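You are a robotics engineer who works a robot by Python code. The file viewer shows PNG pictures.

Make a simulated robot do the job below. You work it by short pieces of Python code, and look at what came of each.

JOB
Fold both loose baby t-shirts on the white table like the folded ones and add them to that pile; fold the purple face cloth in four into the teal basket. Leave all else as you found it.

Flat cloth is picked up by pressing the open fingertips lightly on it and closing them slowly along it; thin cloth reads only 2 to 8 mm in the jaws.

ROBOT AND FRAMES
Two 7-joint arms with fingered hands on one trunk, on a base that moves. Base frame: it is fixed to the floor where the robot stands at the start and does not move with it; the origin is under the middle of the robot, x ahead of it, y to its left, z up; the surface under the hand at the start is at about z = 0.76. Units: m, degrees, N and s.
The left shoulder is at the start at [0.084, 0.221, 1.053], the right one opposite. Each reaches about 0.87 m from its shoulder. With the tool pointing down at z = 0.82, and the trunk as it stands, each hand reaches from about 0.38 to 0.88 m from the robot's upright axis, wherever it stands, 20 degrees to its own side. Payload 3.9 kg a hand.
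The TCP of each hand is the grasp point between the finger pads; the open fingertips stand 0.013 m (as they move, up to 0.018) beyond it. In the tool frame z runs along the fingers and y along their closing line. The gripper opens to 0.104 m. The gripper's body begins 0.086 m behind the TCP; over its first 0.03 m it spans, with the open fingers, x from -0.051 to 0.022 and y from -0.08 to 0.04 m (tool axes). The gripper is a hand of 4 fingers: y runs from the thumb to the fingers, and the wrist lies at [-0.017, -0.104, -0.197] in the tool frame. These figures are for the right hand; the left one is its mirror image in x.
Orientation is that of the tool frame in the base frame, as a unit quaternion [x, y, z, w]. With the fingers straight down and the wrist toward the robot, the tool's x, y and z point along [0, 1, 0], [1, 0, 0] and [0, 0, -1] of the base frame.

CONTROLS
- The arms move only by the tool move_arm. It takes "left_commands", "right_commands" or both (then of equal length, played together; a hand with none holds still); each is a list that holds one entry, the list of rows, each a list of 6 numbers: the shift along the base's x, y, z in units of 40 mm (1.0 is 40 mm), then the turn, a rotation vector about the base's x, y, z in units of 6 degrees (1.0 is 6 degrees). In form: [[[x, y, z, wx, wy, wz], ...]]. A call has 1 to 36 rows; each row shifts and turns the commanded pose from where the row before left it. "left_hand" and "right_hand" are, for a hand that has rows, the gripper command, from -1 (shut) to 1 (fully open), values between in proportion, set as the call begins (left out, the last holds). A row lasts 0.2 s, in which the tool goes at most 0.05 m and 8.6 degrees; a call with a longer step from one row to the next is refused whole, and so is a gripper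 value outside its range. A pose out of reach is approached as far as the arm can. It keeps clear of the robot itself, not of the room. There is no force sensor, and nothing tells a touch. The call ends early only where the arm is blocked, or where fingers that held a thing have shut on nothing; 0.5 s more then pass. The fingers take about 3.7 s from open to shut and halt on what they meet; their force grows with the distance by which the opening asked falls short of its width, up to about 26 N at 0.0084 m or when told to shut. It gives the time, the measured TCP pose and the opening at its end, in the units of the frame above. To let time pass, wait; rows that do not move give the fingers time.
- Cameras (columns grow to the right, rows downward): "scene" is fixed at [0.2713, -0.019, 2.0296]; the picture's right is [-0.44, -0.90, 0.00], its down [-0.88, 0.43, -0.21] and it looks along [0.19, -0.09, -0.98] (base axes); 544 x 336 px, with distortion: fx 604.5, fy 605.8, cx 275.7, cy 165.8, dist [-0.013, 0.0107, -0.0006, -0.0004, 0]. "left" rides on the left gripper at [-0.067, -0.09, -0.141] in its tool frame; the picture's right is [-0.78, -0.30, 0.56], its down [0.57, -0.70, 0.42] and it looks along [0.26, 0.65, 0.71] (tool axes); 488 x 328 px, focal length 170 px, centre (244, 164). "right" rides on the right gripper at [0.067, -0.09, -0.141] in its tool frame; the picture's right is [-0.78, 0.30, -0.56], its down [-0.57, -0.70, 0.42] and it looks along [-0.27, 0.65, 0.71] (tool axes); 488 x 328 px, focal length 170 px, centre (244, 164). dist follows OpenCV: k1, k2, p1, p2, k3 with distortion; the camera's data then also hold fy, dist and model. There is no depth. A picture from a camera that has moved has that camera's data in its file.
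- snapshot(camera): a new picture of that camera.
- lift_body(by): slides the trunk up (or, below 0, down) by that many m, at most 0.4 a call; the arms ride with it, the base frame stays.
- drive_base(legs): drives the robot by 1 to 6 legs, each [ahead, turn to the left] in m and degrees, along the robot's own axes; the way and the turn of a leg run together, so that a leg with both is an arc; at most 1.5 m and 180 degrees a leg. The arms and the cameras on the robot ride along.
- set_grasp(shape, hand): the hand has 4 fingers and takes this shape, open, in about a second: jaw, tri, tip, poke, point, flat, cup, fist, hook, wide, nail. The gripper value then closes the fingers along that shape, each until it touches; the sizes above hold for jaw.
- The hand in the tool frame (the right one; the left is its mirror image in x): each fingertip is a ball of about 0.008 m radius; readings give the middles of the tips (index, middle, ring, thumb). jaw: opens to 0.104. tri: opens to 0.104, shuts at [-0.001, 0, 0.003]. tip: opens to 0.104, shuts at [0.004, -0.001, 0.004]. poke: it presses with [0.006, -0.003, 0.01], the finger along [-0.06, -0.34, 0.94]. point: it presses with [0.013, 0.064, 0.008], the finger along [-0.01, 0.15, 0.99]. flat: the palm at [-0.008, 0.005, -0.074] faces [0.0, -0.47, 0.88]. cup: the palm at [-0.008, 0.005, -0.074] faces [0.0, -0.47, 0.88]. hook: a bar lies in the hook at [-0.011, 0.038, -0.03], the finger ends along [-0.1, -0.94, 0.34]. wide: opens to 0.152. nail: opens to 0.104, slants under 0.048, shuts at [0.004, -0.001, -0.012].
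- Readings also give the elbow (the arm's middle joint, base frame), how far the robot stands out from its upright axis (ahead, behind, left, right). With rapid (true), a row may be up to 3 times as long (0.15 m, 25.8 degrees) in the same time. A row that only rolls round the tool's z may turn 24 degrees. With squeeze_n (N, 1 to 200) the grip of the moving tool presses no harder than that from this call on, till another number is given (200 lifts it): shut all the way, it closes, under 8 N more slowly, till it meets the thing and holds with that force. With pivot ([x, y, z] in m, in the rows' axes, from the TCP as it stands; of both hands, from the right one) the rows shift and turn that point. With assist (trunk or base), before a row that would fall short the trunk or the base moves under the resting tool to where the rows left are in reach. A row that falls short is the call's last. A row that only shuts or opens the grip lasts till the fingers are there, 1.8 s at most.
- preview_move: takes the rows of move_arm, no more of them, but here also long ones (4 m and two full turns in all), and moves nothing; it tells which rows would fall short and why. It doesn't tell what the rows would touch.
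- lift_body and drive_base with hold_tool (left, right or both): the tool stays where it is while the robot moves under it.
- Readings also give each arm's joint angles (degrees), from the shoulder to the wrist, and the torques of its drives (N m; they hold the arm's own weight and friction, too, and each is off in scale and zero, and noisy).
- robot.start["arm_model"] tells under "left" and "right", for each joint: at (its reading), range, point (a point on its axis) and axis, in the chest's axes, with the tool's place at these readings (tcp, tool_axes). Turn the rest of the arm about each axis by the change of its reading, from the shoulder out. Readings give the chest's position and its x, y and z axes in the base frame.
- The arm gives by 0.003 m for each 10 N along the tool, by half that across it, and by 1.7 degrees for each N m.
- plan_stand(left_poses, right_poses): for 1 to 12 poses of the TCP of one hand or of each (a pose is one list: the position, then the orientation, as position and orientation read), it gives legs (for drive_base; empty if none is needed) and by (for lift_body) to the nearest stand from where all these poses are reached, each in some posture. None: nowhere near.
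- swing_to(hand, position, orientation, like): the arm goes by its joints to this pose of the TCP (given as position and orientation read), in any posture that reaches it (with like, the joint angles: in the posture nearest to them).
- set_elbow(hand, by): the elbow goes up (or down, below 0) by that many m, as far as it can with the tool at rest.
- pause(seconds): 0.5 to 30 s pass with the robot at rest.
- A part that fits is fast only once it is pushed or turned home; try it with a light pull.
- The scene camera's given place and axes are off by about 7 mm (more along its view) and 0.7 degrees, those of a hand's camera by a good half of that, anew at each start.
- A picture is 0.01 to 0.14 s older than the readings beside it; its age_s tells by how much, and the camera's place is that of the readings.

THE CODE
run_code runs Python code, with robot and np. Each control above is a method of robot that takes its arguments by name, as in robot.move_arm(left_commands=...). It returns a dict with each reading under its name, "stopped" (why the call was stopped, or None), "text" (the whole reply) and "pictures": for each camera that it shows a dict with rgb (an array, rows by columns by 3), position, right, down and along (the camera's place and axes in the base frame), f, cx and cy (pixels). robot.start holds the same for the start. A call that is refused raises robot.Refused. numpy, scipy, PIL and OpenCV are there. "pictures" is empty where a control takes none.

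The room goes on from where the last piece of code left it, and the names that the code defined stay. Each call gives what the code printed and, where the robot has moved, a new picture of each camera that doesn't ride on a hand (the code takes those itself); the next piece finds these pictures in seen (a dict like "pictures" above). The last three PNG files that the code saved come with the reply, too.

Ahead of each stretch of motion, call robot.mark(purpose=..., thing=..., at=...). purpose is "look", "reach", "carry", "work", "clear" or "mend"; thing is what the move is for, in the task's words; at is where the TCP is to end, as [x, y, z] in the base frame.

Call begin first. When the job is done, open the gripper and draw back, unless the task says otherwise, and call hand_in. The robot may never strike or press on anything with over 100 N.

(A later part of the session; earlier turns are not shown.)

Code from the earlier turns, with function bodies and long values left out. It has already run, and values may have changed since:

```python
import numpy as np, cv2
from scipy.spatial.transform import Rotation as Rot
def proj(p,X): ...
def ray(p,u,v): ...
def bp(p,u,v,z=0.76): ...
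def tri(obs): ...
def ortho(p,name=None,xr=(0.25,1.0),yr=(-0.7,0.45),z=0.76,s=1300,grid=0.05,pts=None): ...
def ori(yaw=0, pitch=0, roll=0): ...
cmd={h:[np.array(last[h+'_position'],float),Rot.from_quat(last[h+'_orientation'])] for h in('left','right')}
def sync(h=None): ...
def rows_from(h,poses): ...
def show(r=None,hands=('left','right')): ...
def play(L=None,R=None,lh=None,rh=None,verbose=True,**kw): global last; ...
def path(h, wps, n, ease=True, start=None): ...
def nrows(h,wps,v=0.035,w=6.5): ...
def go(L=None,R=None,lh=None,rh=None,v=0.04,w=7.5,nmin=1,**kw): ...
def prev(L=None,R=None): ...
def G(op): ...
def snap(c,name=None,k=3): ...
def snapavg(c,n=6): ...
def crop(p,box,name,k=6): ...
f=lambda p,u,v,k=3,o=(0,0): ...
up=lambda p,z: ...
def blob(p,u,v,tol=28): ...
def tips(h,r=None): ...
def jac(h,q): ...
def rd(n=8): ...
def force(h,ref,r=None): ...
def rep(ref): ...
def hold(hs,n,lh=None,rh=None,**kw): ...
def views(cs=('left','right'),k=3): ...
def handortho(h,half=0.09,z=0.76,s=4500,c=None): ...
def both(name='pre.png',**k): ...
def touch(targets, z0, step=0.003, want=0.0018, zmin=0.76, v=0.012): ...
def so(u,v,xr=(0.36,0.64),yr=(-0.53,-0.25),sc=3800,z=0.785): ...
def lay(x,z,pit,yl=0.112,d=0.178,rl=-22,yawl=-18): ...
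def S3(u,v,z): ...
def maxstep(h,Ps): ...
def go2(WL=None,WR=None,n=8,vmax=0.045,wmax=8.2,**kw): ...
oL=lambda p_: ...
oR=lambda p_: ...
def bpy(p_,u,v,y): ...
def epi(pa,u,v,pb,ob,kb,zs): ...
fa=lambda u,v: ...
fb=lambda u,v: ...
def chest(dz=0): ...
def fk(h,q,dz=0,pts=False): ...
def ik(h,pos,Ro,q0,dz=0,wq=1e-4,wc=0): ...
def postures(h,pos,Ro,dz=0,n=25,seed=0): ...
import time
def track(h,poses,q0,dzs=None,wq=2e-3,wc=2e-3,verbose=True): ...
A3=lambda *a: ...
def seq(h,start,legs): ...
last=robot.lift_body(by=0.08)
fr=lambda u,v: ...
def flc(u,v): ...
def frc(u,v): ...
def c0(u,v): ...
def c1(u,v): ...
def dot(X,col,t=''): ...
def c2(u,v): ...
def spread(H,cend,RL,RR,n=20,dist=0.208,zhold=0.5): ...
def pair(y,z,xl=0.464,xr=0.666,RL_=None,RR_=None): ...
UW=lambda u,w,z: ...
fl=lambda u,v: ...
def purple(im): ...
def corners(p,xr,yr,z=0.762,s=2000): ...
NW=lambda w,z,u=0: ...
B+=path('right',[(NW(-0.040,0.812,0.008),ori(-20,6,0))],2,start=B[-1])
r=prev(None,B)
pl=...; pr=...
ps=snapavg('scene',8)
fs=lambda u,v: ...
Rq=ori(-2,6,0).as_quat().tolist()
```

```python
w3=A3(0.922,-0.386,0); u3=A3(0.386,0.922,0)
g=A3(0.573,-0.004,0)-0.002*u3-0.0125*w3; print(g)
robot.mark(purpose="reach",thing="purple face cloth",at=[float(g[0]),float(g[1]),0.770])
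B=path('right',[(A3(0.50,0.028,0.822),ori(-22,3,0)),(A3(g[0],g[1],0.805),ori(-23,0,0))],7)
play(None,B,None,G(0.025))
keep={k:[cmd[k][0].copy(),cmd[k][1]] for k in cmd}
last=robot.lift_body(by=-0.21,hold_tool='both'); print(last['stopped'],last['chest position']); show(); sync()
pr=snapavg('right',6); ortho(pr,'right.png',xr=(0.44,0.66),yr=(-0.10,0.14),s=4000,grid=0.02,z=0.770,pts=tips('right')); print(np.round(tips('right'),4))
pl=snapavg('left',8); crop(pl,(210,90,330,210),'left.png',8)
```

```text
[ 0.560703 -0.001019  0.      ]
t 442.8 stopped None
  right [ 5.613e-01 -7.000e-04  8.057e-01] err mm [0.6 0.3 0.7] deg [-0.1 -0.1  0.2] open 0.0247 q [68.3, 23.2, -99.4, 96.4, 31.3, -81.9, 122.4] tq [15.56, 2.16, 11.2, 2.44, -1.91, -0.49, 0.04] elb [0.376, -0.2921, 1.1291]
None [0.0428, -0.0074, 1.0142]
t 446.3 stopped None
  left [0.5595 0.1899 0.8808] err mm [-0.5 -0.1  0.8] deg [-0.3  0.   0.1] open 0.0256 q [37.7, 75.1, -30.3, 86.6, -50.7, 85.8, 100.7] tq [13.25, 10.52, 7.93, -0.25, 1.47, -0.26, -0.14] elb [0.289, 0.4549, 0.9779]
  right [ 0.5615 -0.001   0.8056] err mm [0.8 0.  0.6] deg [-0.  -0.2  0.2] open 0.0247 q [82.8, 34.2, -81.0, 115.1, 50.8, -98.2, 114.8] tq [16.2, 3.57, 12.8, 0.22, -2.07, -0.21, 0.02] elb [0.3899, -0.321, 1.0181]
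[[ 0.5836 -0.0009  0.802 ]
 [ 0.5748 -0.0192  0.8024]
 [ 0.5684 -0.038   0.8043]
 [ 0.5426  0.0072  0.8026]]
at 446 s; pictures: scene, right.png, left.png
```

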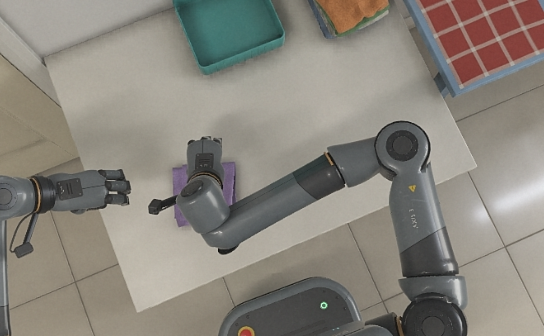

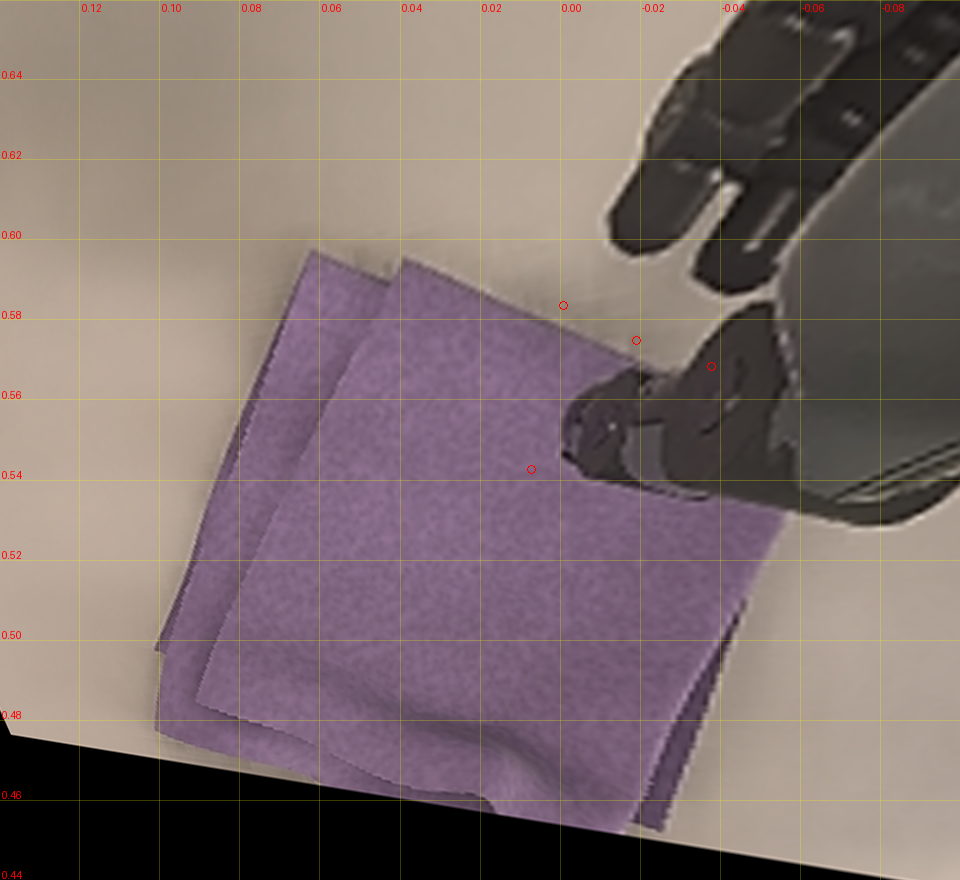

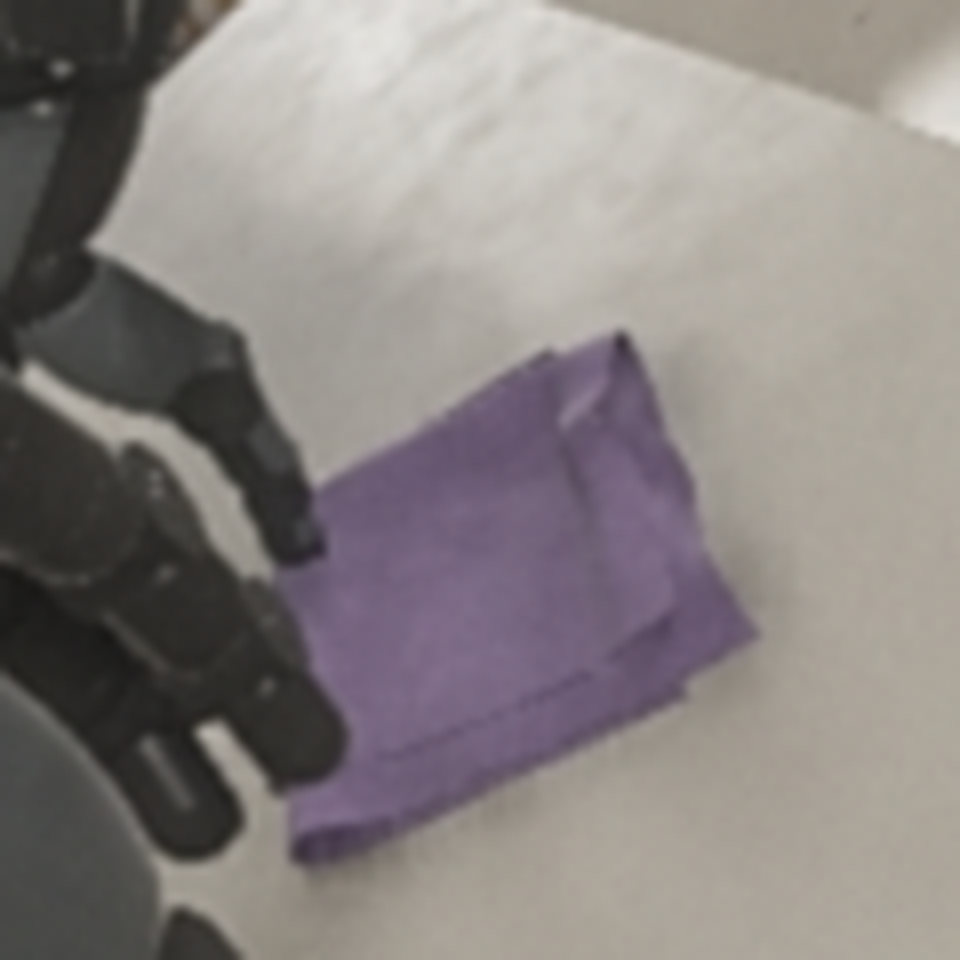

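```python
play(None,path('right',[(A3(g[0],g[1],0.7685),ori(-23,0,0))],4)); print(np.round(tips('right'),4))
lag=last['right_position'][2]-0.7685
if lag<0.0045:
    hold('r',1,None,-1)
    pr=snapavg('right',4); crop(pr,(100,120,330,320),'right0.png',5)
    ps=snapavg('scene',6); crop(ps,(150,130,270,250),'scene.png',8)
```

```text
t 447.5 stopped None
  right [ 0.5604 -0.001   0.7716] err mm [-0.3  0.   3.1] deg [ 0.1  0.1 -0.1] open 0.0248 q [79.9, 32.8, -83.9, 113.5, 47.1, -96.1, 116.2] tq [13.36, 2.96, 9.86, 0.35, -0.89, -0.02, -0.06] elb [0.389, -0.3191, 1.0]
[[ 0.5825 -0.001   0.7679]
 [ 0.5736 -0.0192  0.7684]
 [ 0.5671 -0.038   0.7702]
 [ 0.5415  0.0073  0.7687]]
t 449.8 stopped None
  right [ 0.5608 -0.0011  0.7716] err mm [ 0.1 -0.1  3.1] deg [-0.  -0.  -0.1] open 0.0 q [79.9, 32.8, -83.9, 113.5, 47.1, -96.2, 116.2] tq [13.82, 2.64, 9.36, 0.73, -0.64, 0.03, -0.02] elb [0.389, -0.3191, 1.0]
at 450 s; pictures: scene, right0.png, scene.png
```

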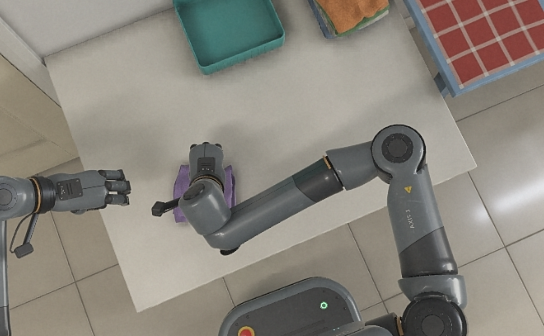

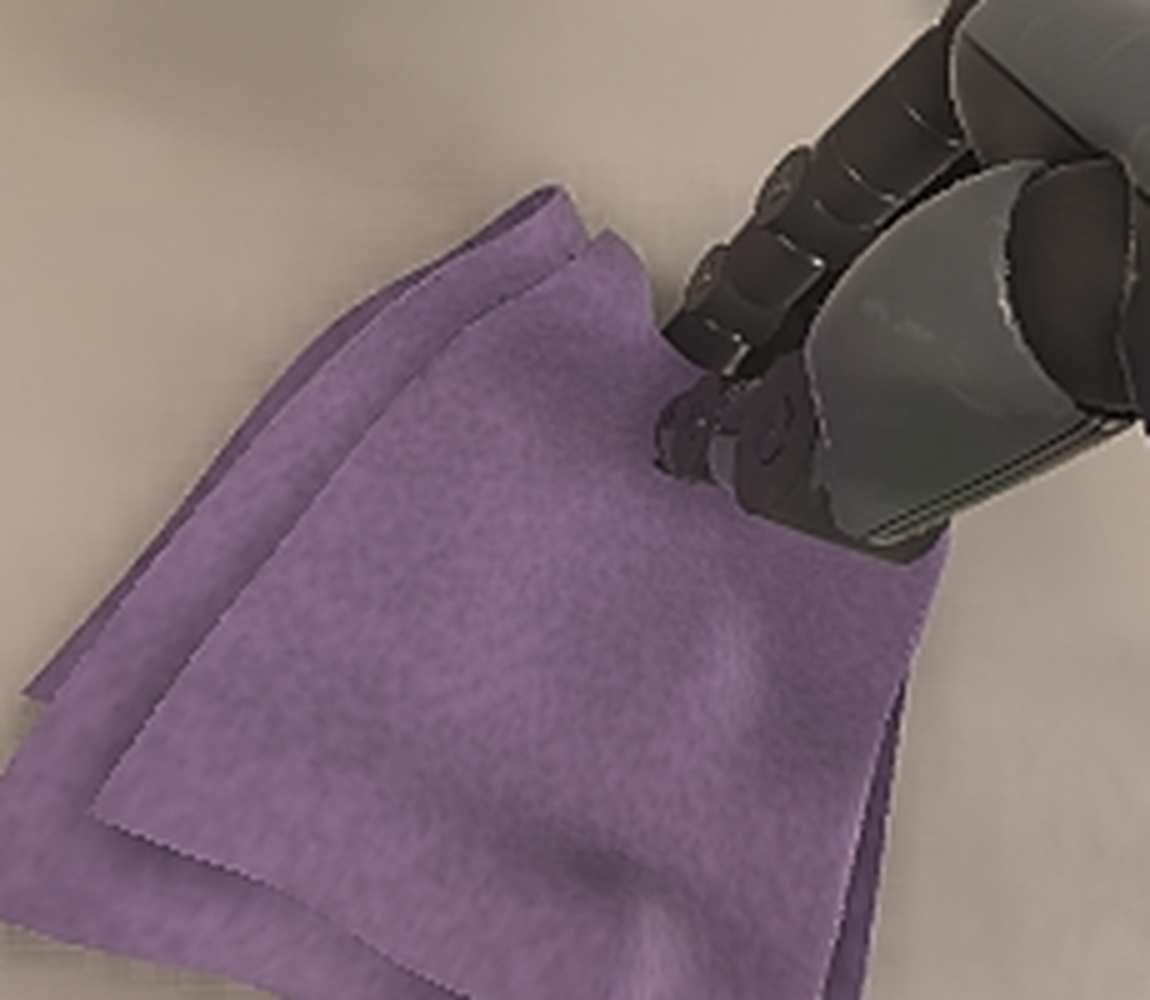

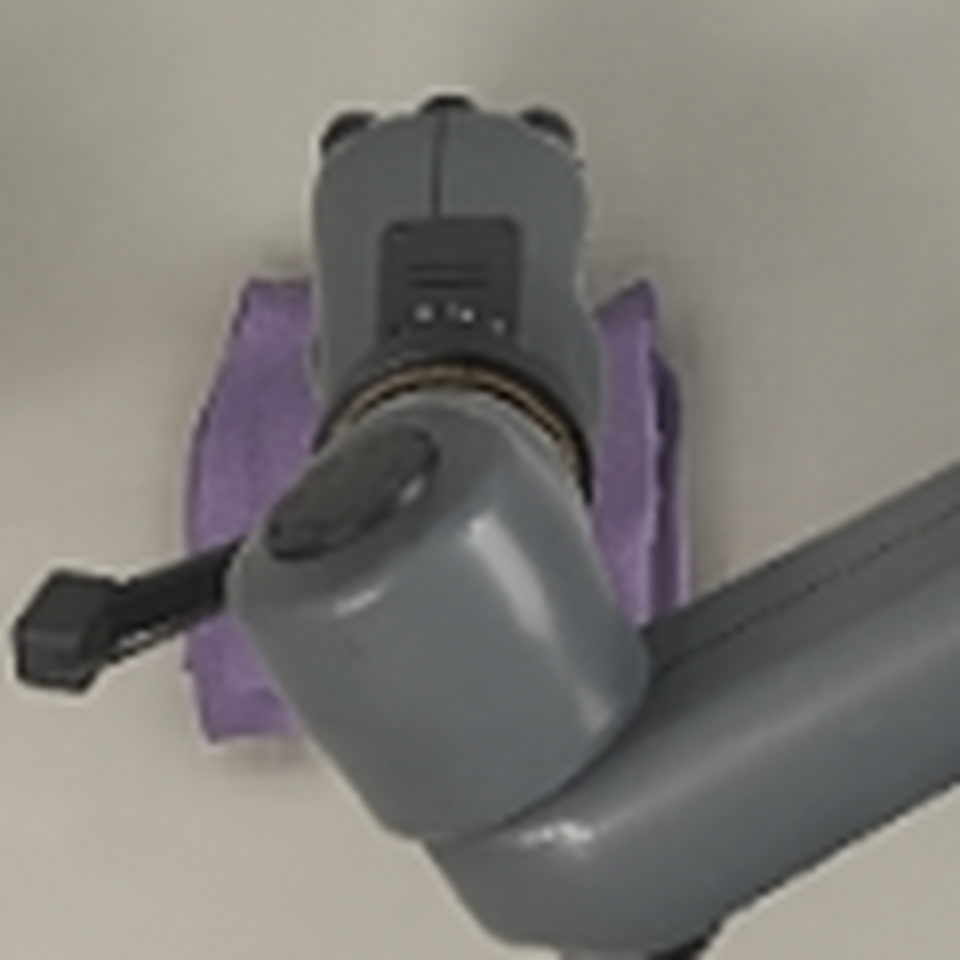

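```python
robot.mark(purpose="carry",thing="purple face cloth",at=[0.885,-0.188,0.782])
B=path('right',[(A3(0.563,-0.003,0.81),ori(-23,-2,0)),(A3(0.585,-0.018,0.865),ori(-21,-4,0)),(A3(0.635,-0.06,0.925),ori(-16,-2,0))],9)
Bn=path('right',[(A3(0.72,-0.15,0.96),ori(-7,2,0)),(A3(0.775,-0.187,0.955),ori(-3,4,0)),(A3(0.783,-0.187,0.89),ori(-3,4,0)),(A3(0.885,-0.19,0.785),ori(-3,8,0))],16,start=B[-1])
r=prev(None,B+Bn)
if 'every row is in reach' in r['text']:
    play(None,B)
    time.sleep(0.6)
    ps=snapavg('scene',4); pl=snapavg('left',6); pr=snapavg('right',4)
    crop(ps,(150,70,290,210),'scene.png',6); crop(pl,(0,0,488,328),'left.png',2); crop(pr,(0,0,488,328),'right.png',3)
```

```text
every row is in reach
right fingertips at the last pose, as now bent (base frame): [[0.888, -0.183, 0.782], [0.886, -0.201, 0.782], [0.883, -0.219, 0.785], [0.872, -0.189, 0.781]]
t 452.1 stopped None
  right [ 0.6349 -0.0602  0.926 ] err mm [-0.1 -0.2  1. ] deg [-0.3  0.1  0.1] open 0.0 q [89.6, 44.3, -69.2, 106.0, 63.5, -93.4, 89.2] tq [17.41, 5.29, 13.25, -1.03, -2.09, 0.19, 0.04] elb [0.373, -0.3551, 1.069]
at 453 s; pictures: scene, scene.png, left.png, right.png
```

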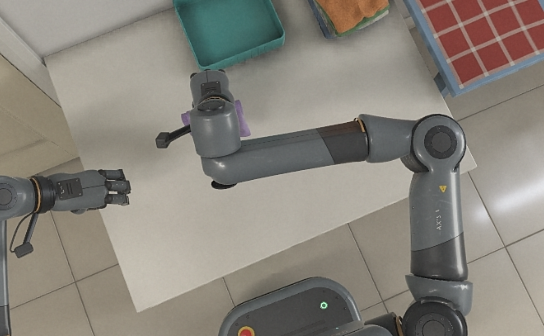

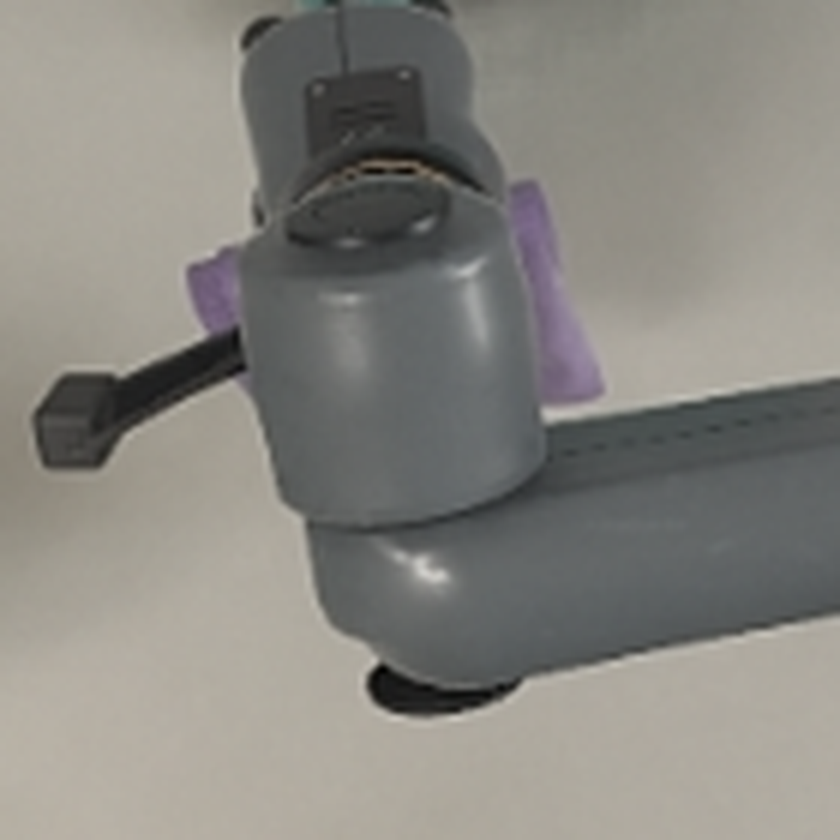

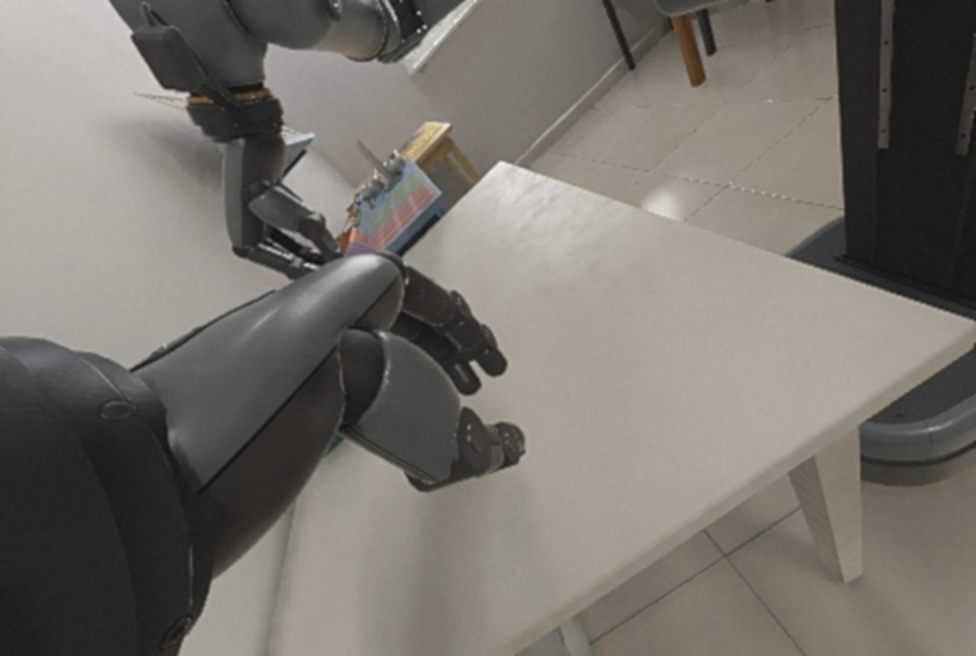

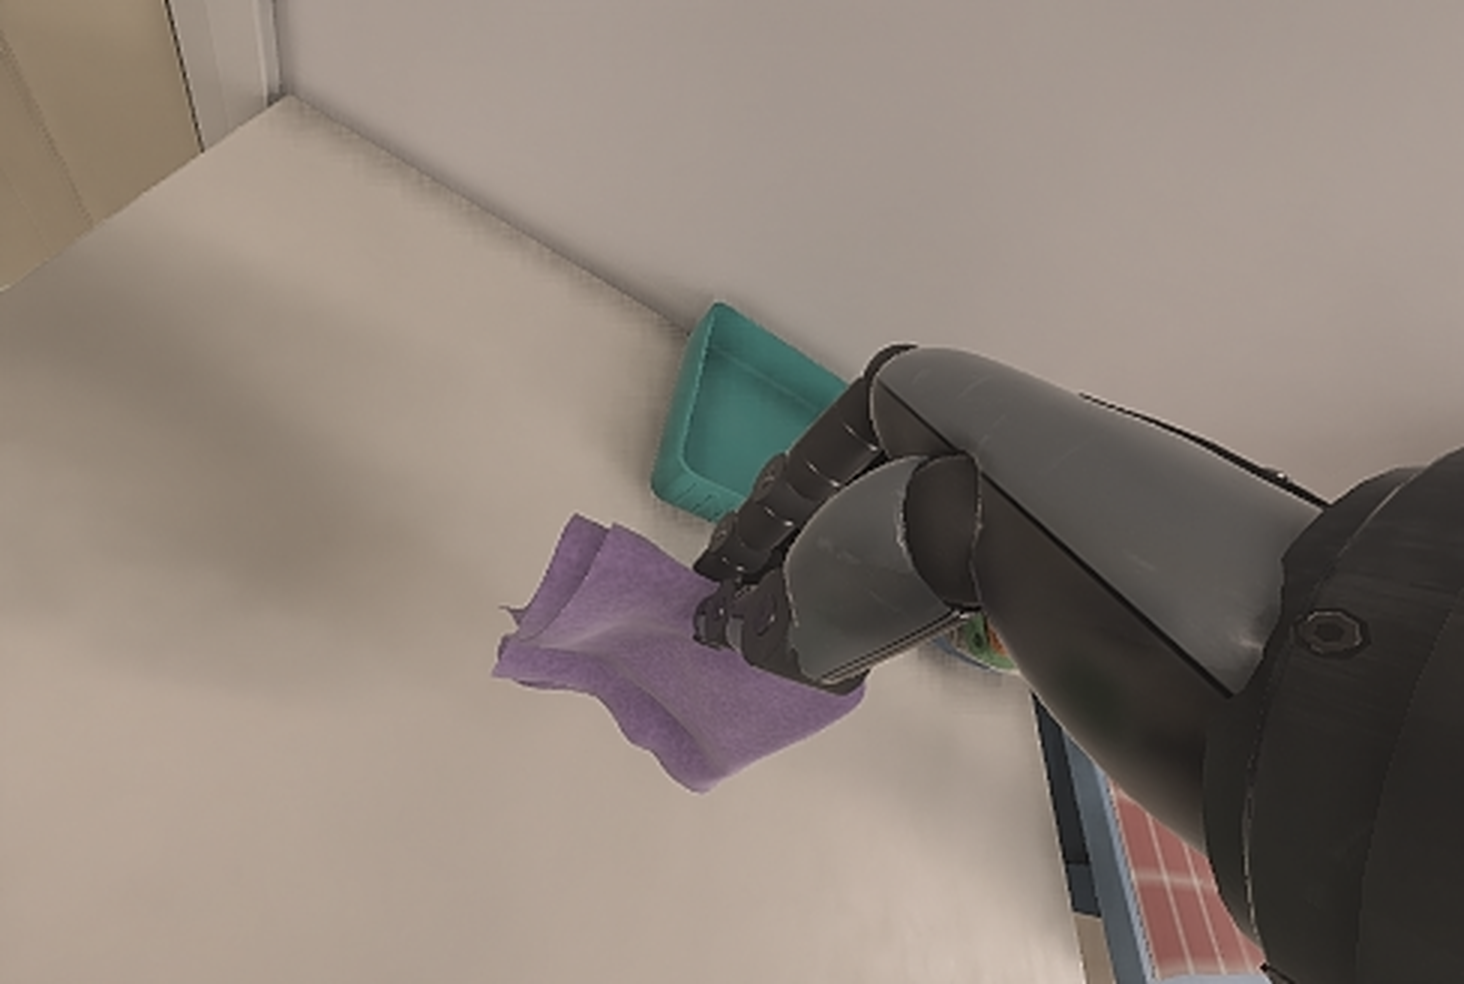

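```python
PR=np.array(last['right_position']); Rr=Rot.from_quat(last['right_orientation'])
fwd=A3(np.cos(np.radians(-16)),np.sin(np.radians(-16)),0); lft=A3(-fwd[1],fwd[0],0)
def rel(X): d=X-PR; return np.round([d@fwd,d@lft,d[2]],3)
def cs(u,v):
    p_,a,b=f(ps,u,v,6,(150,70)); q=dict(p_); q['position']=np.array(p_['position'])-[0.011,0.004,0]; return (q,a,b)
def cr(u,v):
    p_,a,b=f(pr,u,v,3); return (p_,a+0.8,b+2.8)
for nm,obs in (('bottom R',[cr(705,792),cs(600,395)]),('top L',[cr(576,515),cs(190,268)]),('top R',[cr(865,695),cs(530,183)])):
    X,e=tri(obs); print(nm,rel(X),e)
for nm,(u,v) in (('T corner',(500,607)),('C1',(494,675)),('mid',(600,700))):
    _,a,b=cr(u,v); dr=ray(pr,a,b); print(nm,[rel(pr['position']+t*dr).tolist() for t in (0.22,0.24,0.26)])
crop(pr,(150,160,300,275),'right.png',8)
```

```text
bottom R [-0.046 -0.07  -0.097] [array([-0.9,  1.4]), array([ 0., -1.])]
top L [-0.004  0.055 -0.016] [array([0.3, 1.9]), array([-0.8, -0.6])]
top R [-0.008 -0.06   0.008] [array([ 0.8, -3.6]), array([0.8, 1.8])]
T corner [[-0.025, 0.057, -0.068], [-0.02, 0.055, -0.087], [-0.014, 0.054, -0.106]]
C1 [[-0.046, 0.044, -0.072], [-0.043, 0.042, -0.091], [-0.039, 0.04, -0.111]]
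mid [[-0.039, 0.006, -0.062], [-0.034, 0.0, -0.081], [-0.03, -0.005, -0.1]]
at 453 s; pictures: right.png
```

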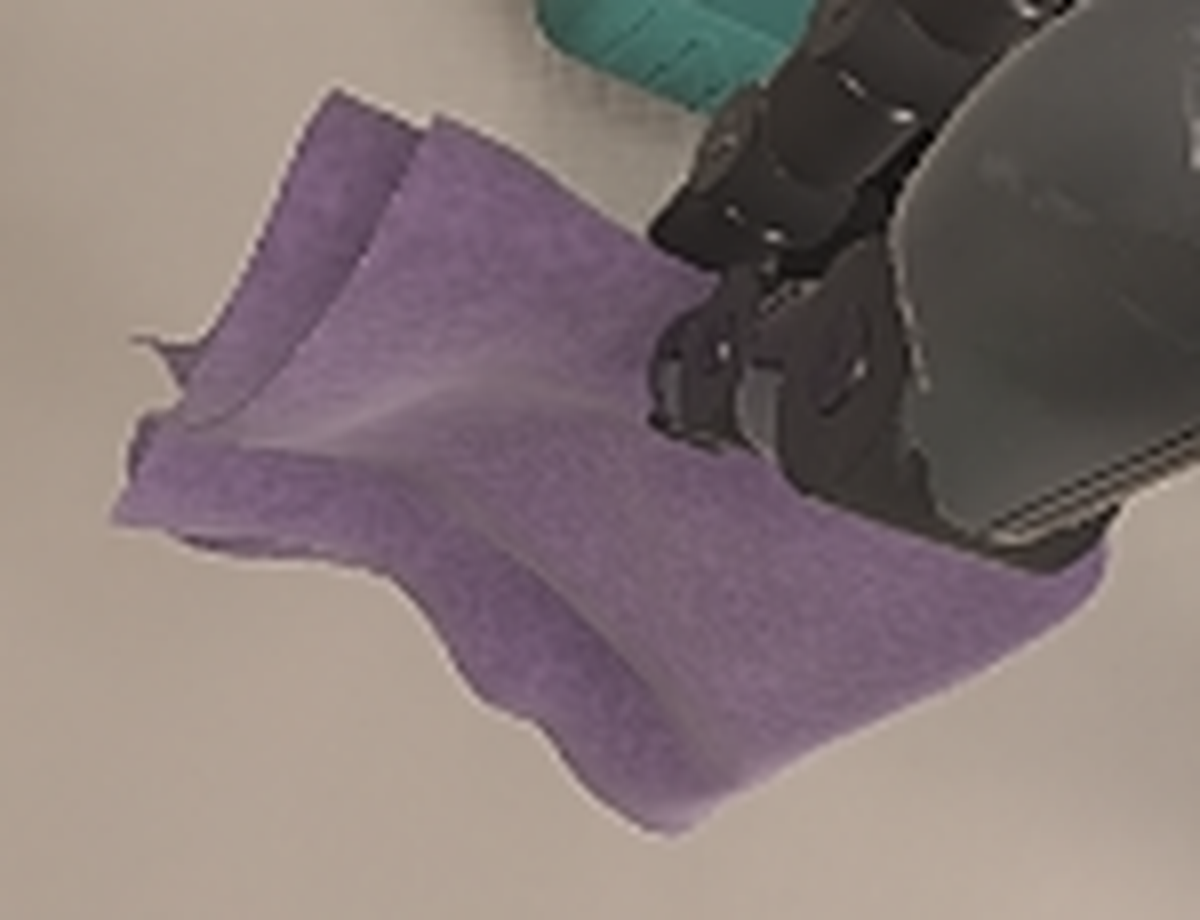

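```python
prA=pr
B=path('right',[(A3(0.72,-0.14,0.95),ori(-8,-3,0)),(A3(0.812,-0.183,0.935),ori(-3,-3,0))],9)
r=prev(None,B)
if 'every row is in reach' in r['text']:
    play(None,B)
    time.sleep(0.6)
    ps=snapavg('scene',4); pr=snapavg('right',6)
    crop(ps,(150,0,320,110),'scene.png',6); crop(pr,(0,0,488,328),'right.png',3); crop(prA,(200,85,300,185),'left.png',8)
```

```text
every row is in reach
right fingertips at the last pose, as now bent (base frame): [[0.814, -0.176, 0.931], [0.812, -0.194, 0.93], [0.81, -0.212, 0.935], [0.798, -0.183, 0.933]]
t 455.2 stopped None
  right [ 0.8111 -0.1826  0.9346] err mm [-0.9  0.4 -0.4] deg [-0.1  0.5  0. ] open 0.0 q [91.4, 34.4, -68.3, 54.6, 71.4, -71.5, 38.8] tq [22.27, 6.92, 9.84, 0.04, -1.75, 0.85, 0.04] elb [0.3913, -0.3081, 1.066]
at 456 s; pictures: scene, scene.png, right.png, left.png
```

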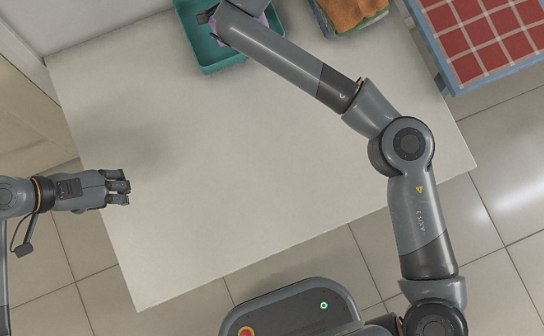

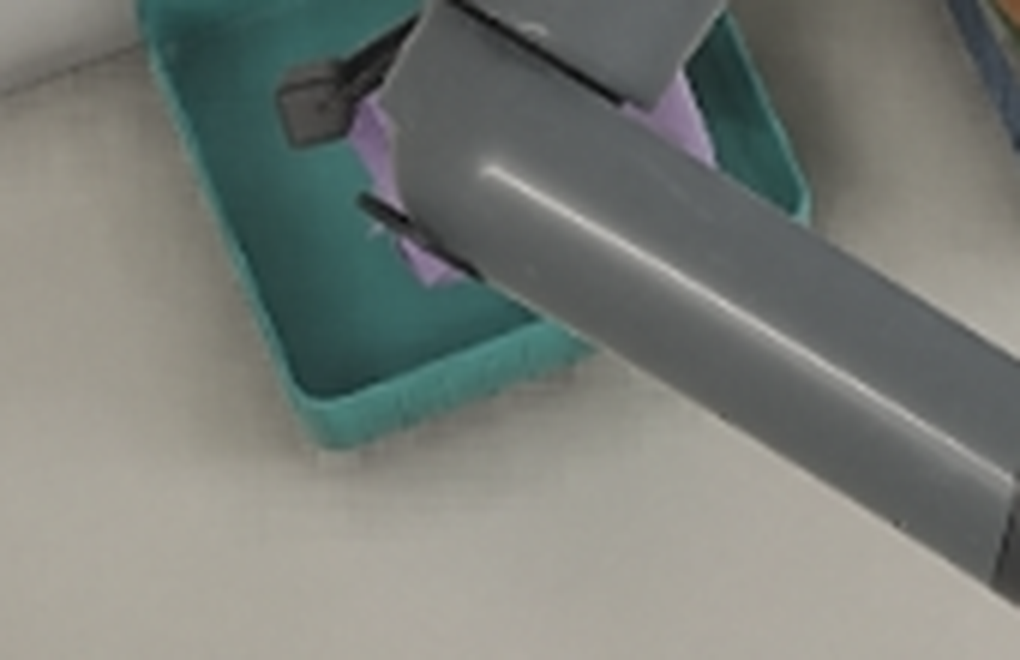

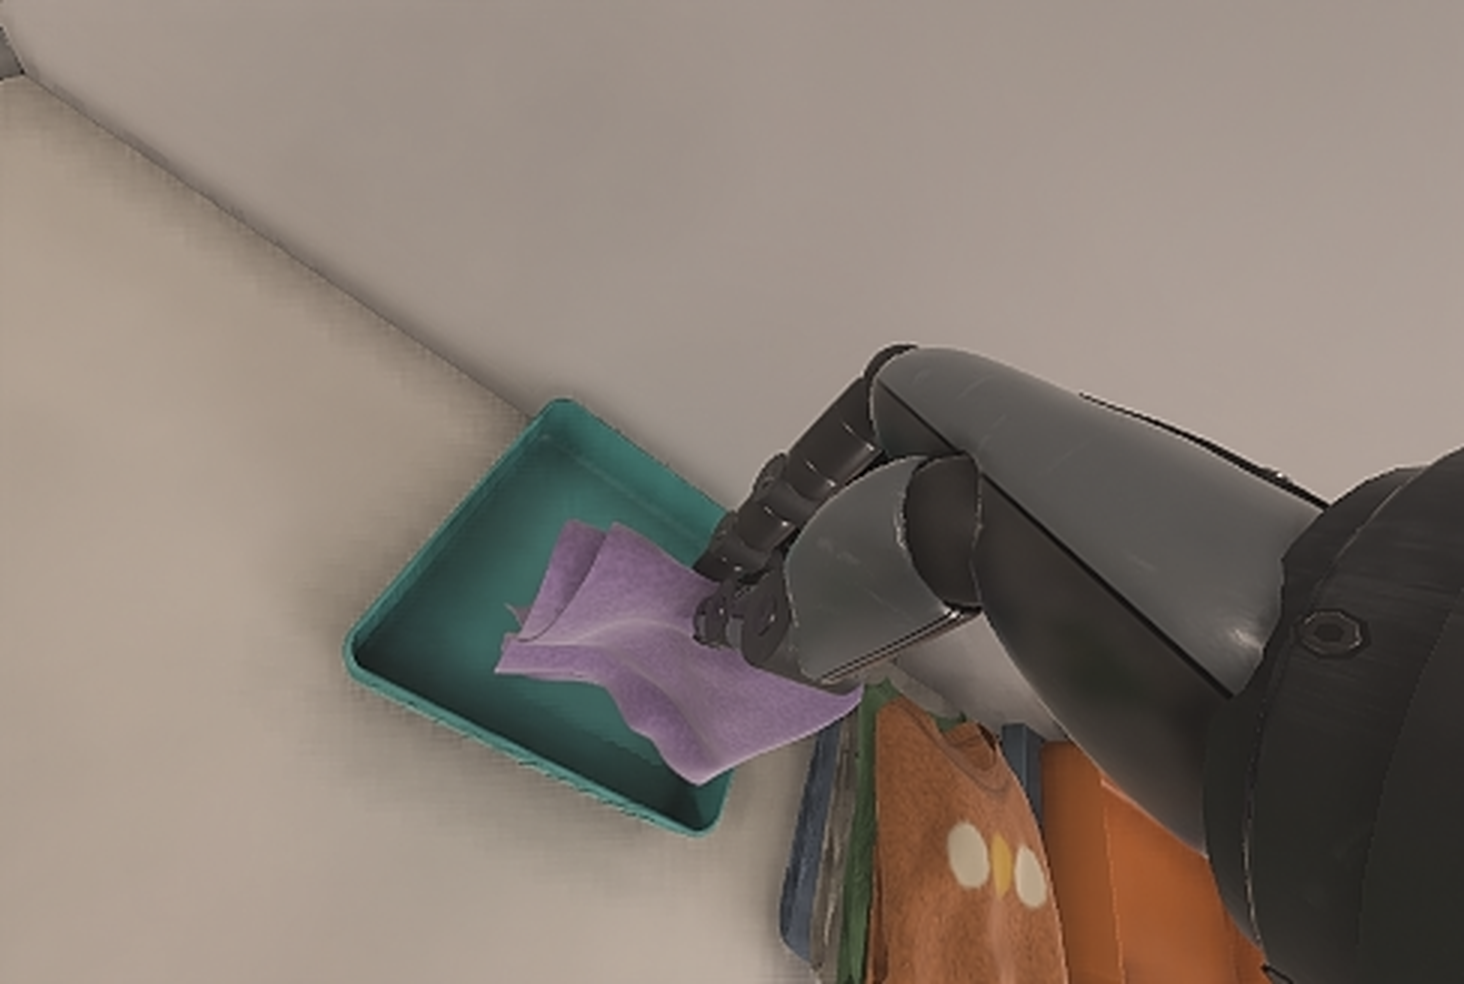

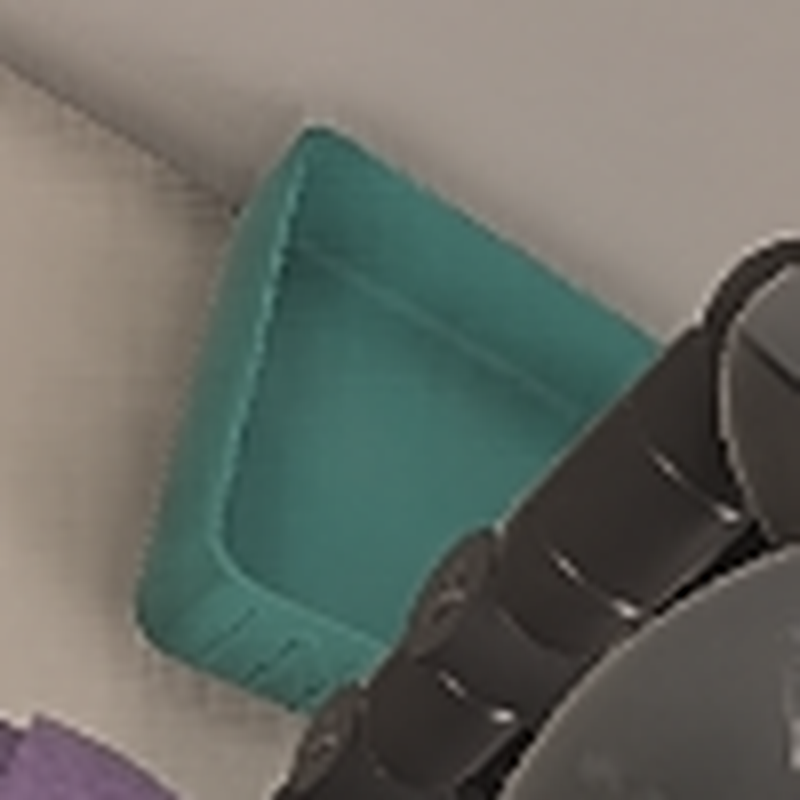

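```python
def ca(u,v):
    p_,a,b=f(prA,u,v,8,(200,85)); return (p_,a+0.8,b+2.8)
for nm,obs in (('far-left rim',[ca(312,128),cr(558,399)]),('near-left rim',[ca(226,568),cr(349,660)]),('far-left floor',[ca(300,248),cr(545,437)])):
    X,e=tri(obs); print(nm,np.round(X,4),e)
for z in (0.805,0.812):
    print(z,[np.round(bp(pr,*cr(u,v)[1:],z),3).tolist() for u,v in ((580,403),(725,511),(370,682),(680,828),(722,800),(360,632),(540,412))])
print('wall',[np.round(bp(pr,*cr(u,v)[1:],0.758),3).tolist() for u,v in ((200,193),(400,328),(525,415))])
print('floor far edge',[np.round(bp(pr,*cr(u,v)[1:],0.762),3).tolist() for u,v in ((560,445),(690,535))])
PR=np.array(last['right_position']); fwd=A3(np.cos(np.radians(-3)),np.sin(np.radians(-3)),0); lft=A3(-fwd[1],fwd[0],0)
def cs2(u,v):
    p_,a,b=f(ps,u,v,6,(150,0)); q=dict(p_); q['position']=np.array(p_['position'])-[0.011,0.004,0]; return (q,a,b)
for nm,obs in (('T',[cr(505,605),cs2(370,235)]),('C4',[cr(497,672),cs2(428,287)])):
    X,e=tri(obs); print(nm,np.round(X,3),rel(X),e)
```

```text
far-left rim [ 0.9278 -0.0932  0.8067] [array([-0. , -0.1]), array([0. , 0.1])]
near-left rim [ 0.7569 -0.0884  0.8067] [array([-0.1, -0.1]), array([0.1, 0.3])]
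far-left floor [ 0.9079 -0.1032  0.7843] [array([-0.7, -2.4]), array([0.6, 3.3])]
0.805 [[0.936, -0.105, 0.805], [0.927, -0.225, 0.805], [0.753, -0.1, 0.805], [0.746, -0.263, 0.805], [0.765, -0.282, 0.805], [0.768, -0.085, 0.805], [0.914, -0.089, 0.805]]
0.812 [[0.931, -0.105, 0.812], [0.922, -0.222, 0.812], [0.752, -0.1, 0.812], [0.746, -0.259, 0.812], [0.764, -0.278, 0.812], [0.768, -0.085, 0.812], [0.909, -0.09, 0.812]]
wall [[0.946, 0.133, 0.758], [0.941, 0.013, 0.758], [0.936, -0.079, 0.758]]
floor far edge [[0.928, -0.109, 0.762], [0.922, -0.223, 0.762]]
T [ 0.802 -0.131  0.817] [-0.012  0.051 -0.117] [array([1. , 0.6]), array([-0.7,  0.2])]
C4 [ 0.774 -0.143  0.818] [-0.039  0.038 -0.117] [array([0.4, 0.1]), array([-0.2,  0.1])]
at 456 s; pictures: none, as the robot has not moved
```

```python
robot.mark(purpose="carry",thing="purple face cloth",at=[0.882,-0.184,0.784])
B=path('right',[(A3(0.805,-0.180,0.888),ori(-3,-3,0)),(A3(0.826,-0.181,0.852),ori(-3,1,0)),(A3(0.860,-0.183,0.813),ori(-3,9,0)),(A3(0.882,-0.184,0.785),ori(-3,16,0))],14)
r=prev(None,B)
if 'every row is in reach' in r['text']:
    play(None,B)
    ps=snapavg('scene',4); pr=snapavg('right',6)
    crop(ps,(150,0,320,110),'scene.png',6); crop(pr,(0,0,488,328),'right.png',3)
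```

```text
every row is in reach
right fingertips at the last pose, as now bent (base frame): [[0.885, -0.177, 0.782], [0.884, -0.195, 0.781], [0.88, -0.213, 0.785], [0.871, -0.185, 0.779]]
t 460.0 stopped None
  right [ 0.8815 -0.1851  0.7851] err mm [-0.5 -1.1  0.1] deg [-0.2  0.4 -0.1] open 0.0 q [76.5, 26.4, -76.8, 46.3, 44.4, -39.0, 56.1] tq [23.3, 5.92, 9.1, -0.37, -1.34, 0.8, 0.0] elb [0.392, -0.293, 0.974]
at 460 s; pictures: scene, scene.png, right.png
```

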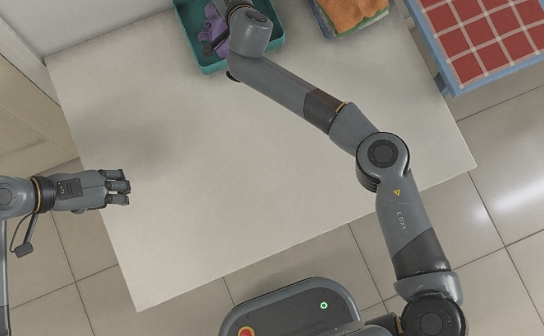

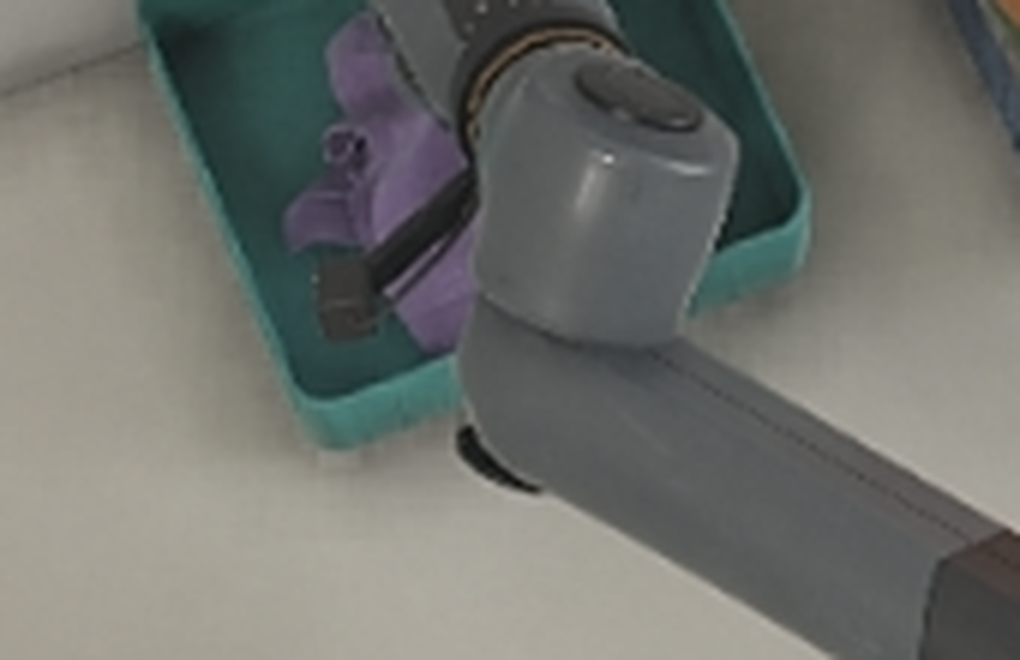

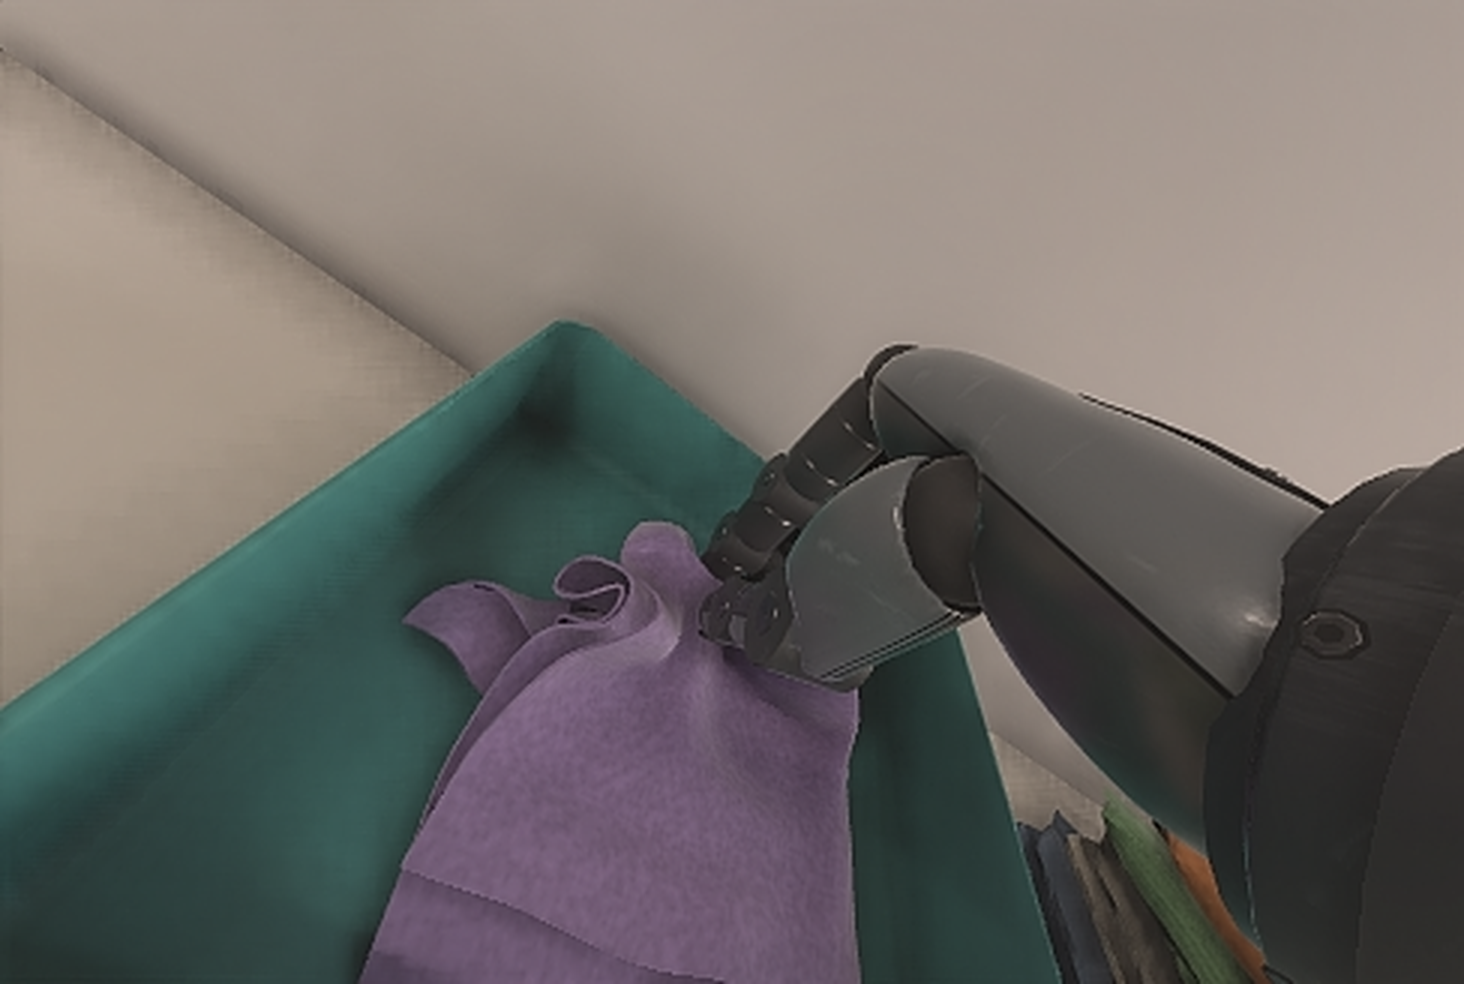

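```python
pr=snapavg('right',10); crop(pr,(110,160,290,328),'right0.png',7)
ortho(pr,'right.png',xr=(0.74,0.94),yr=(-0.29,-0.07),s=4500,grid=0.02,z=0.77,pts=tips('right'))
ps=snapavg('scene',10); crop(ps,(185,0,245,70),'scene.png',14)
```

```text
at 460 s; pictures: right0.png, right.png, scene.png
```

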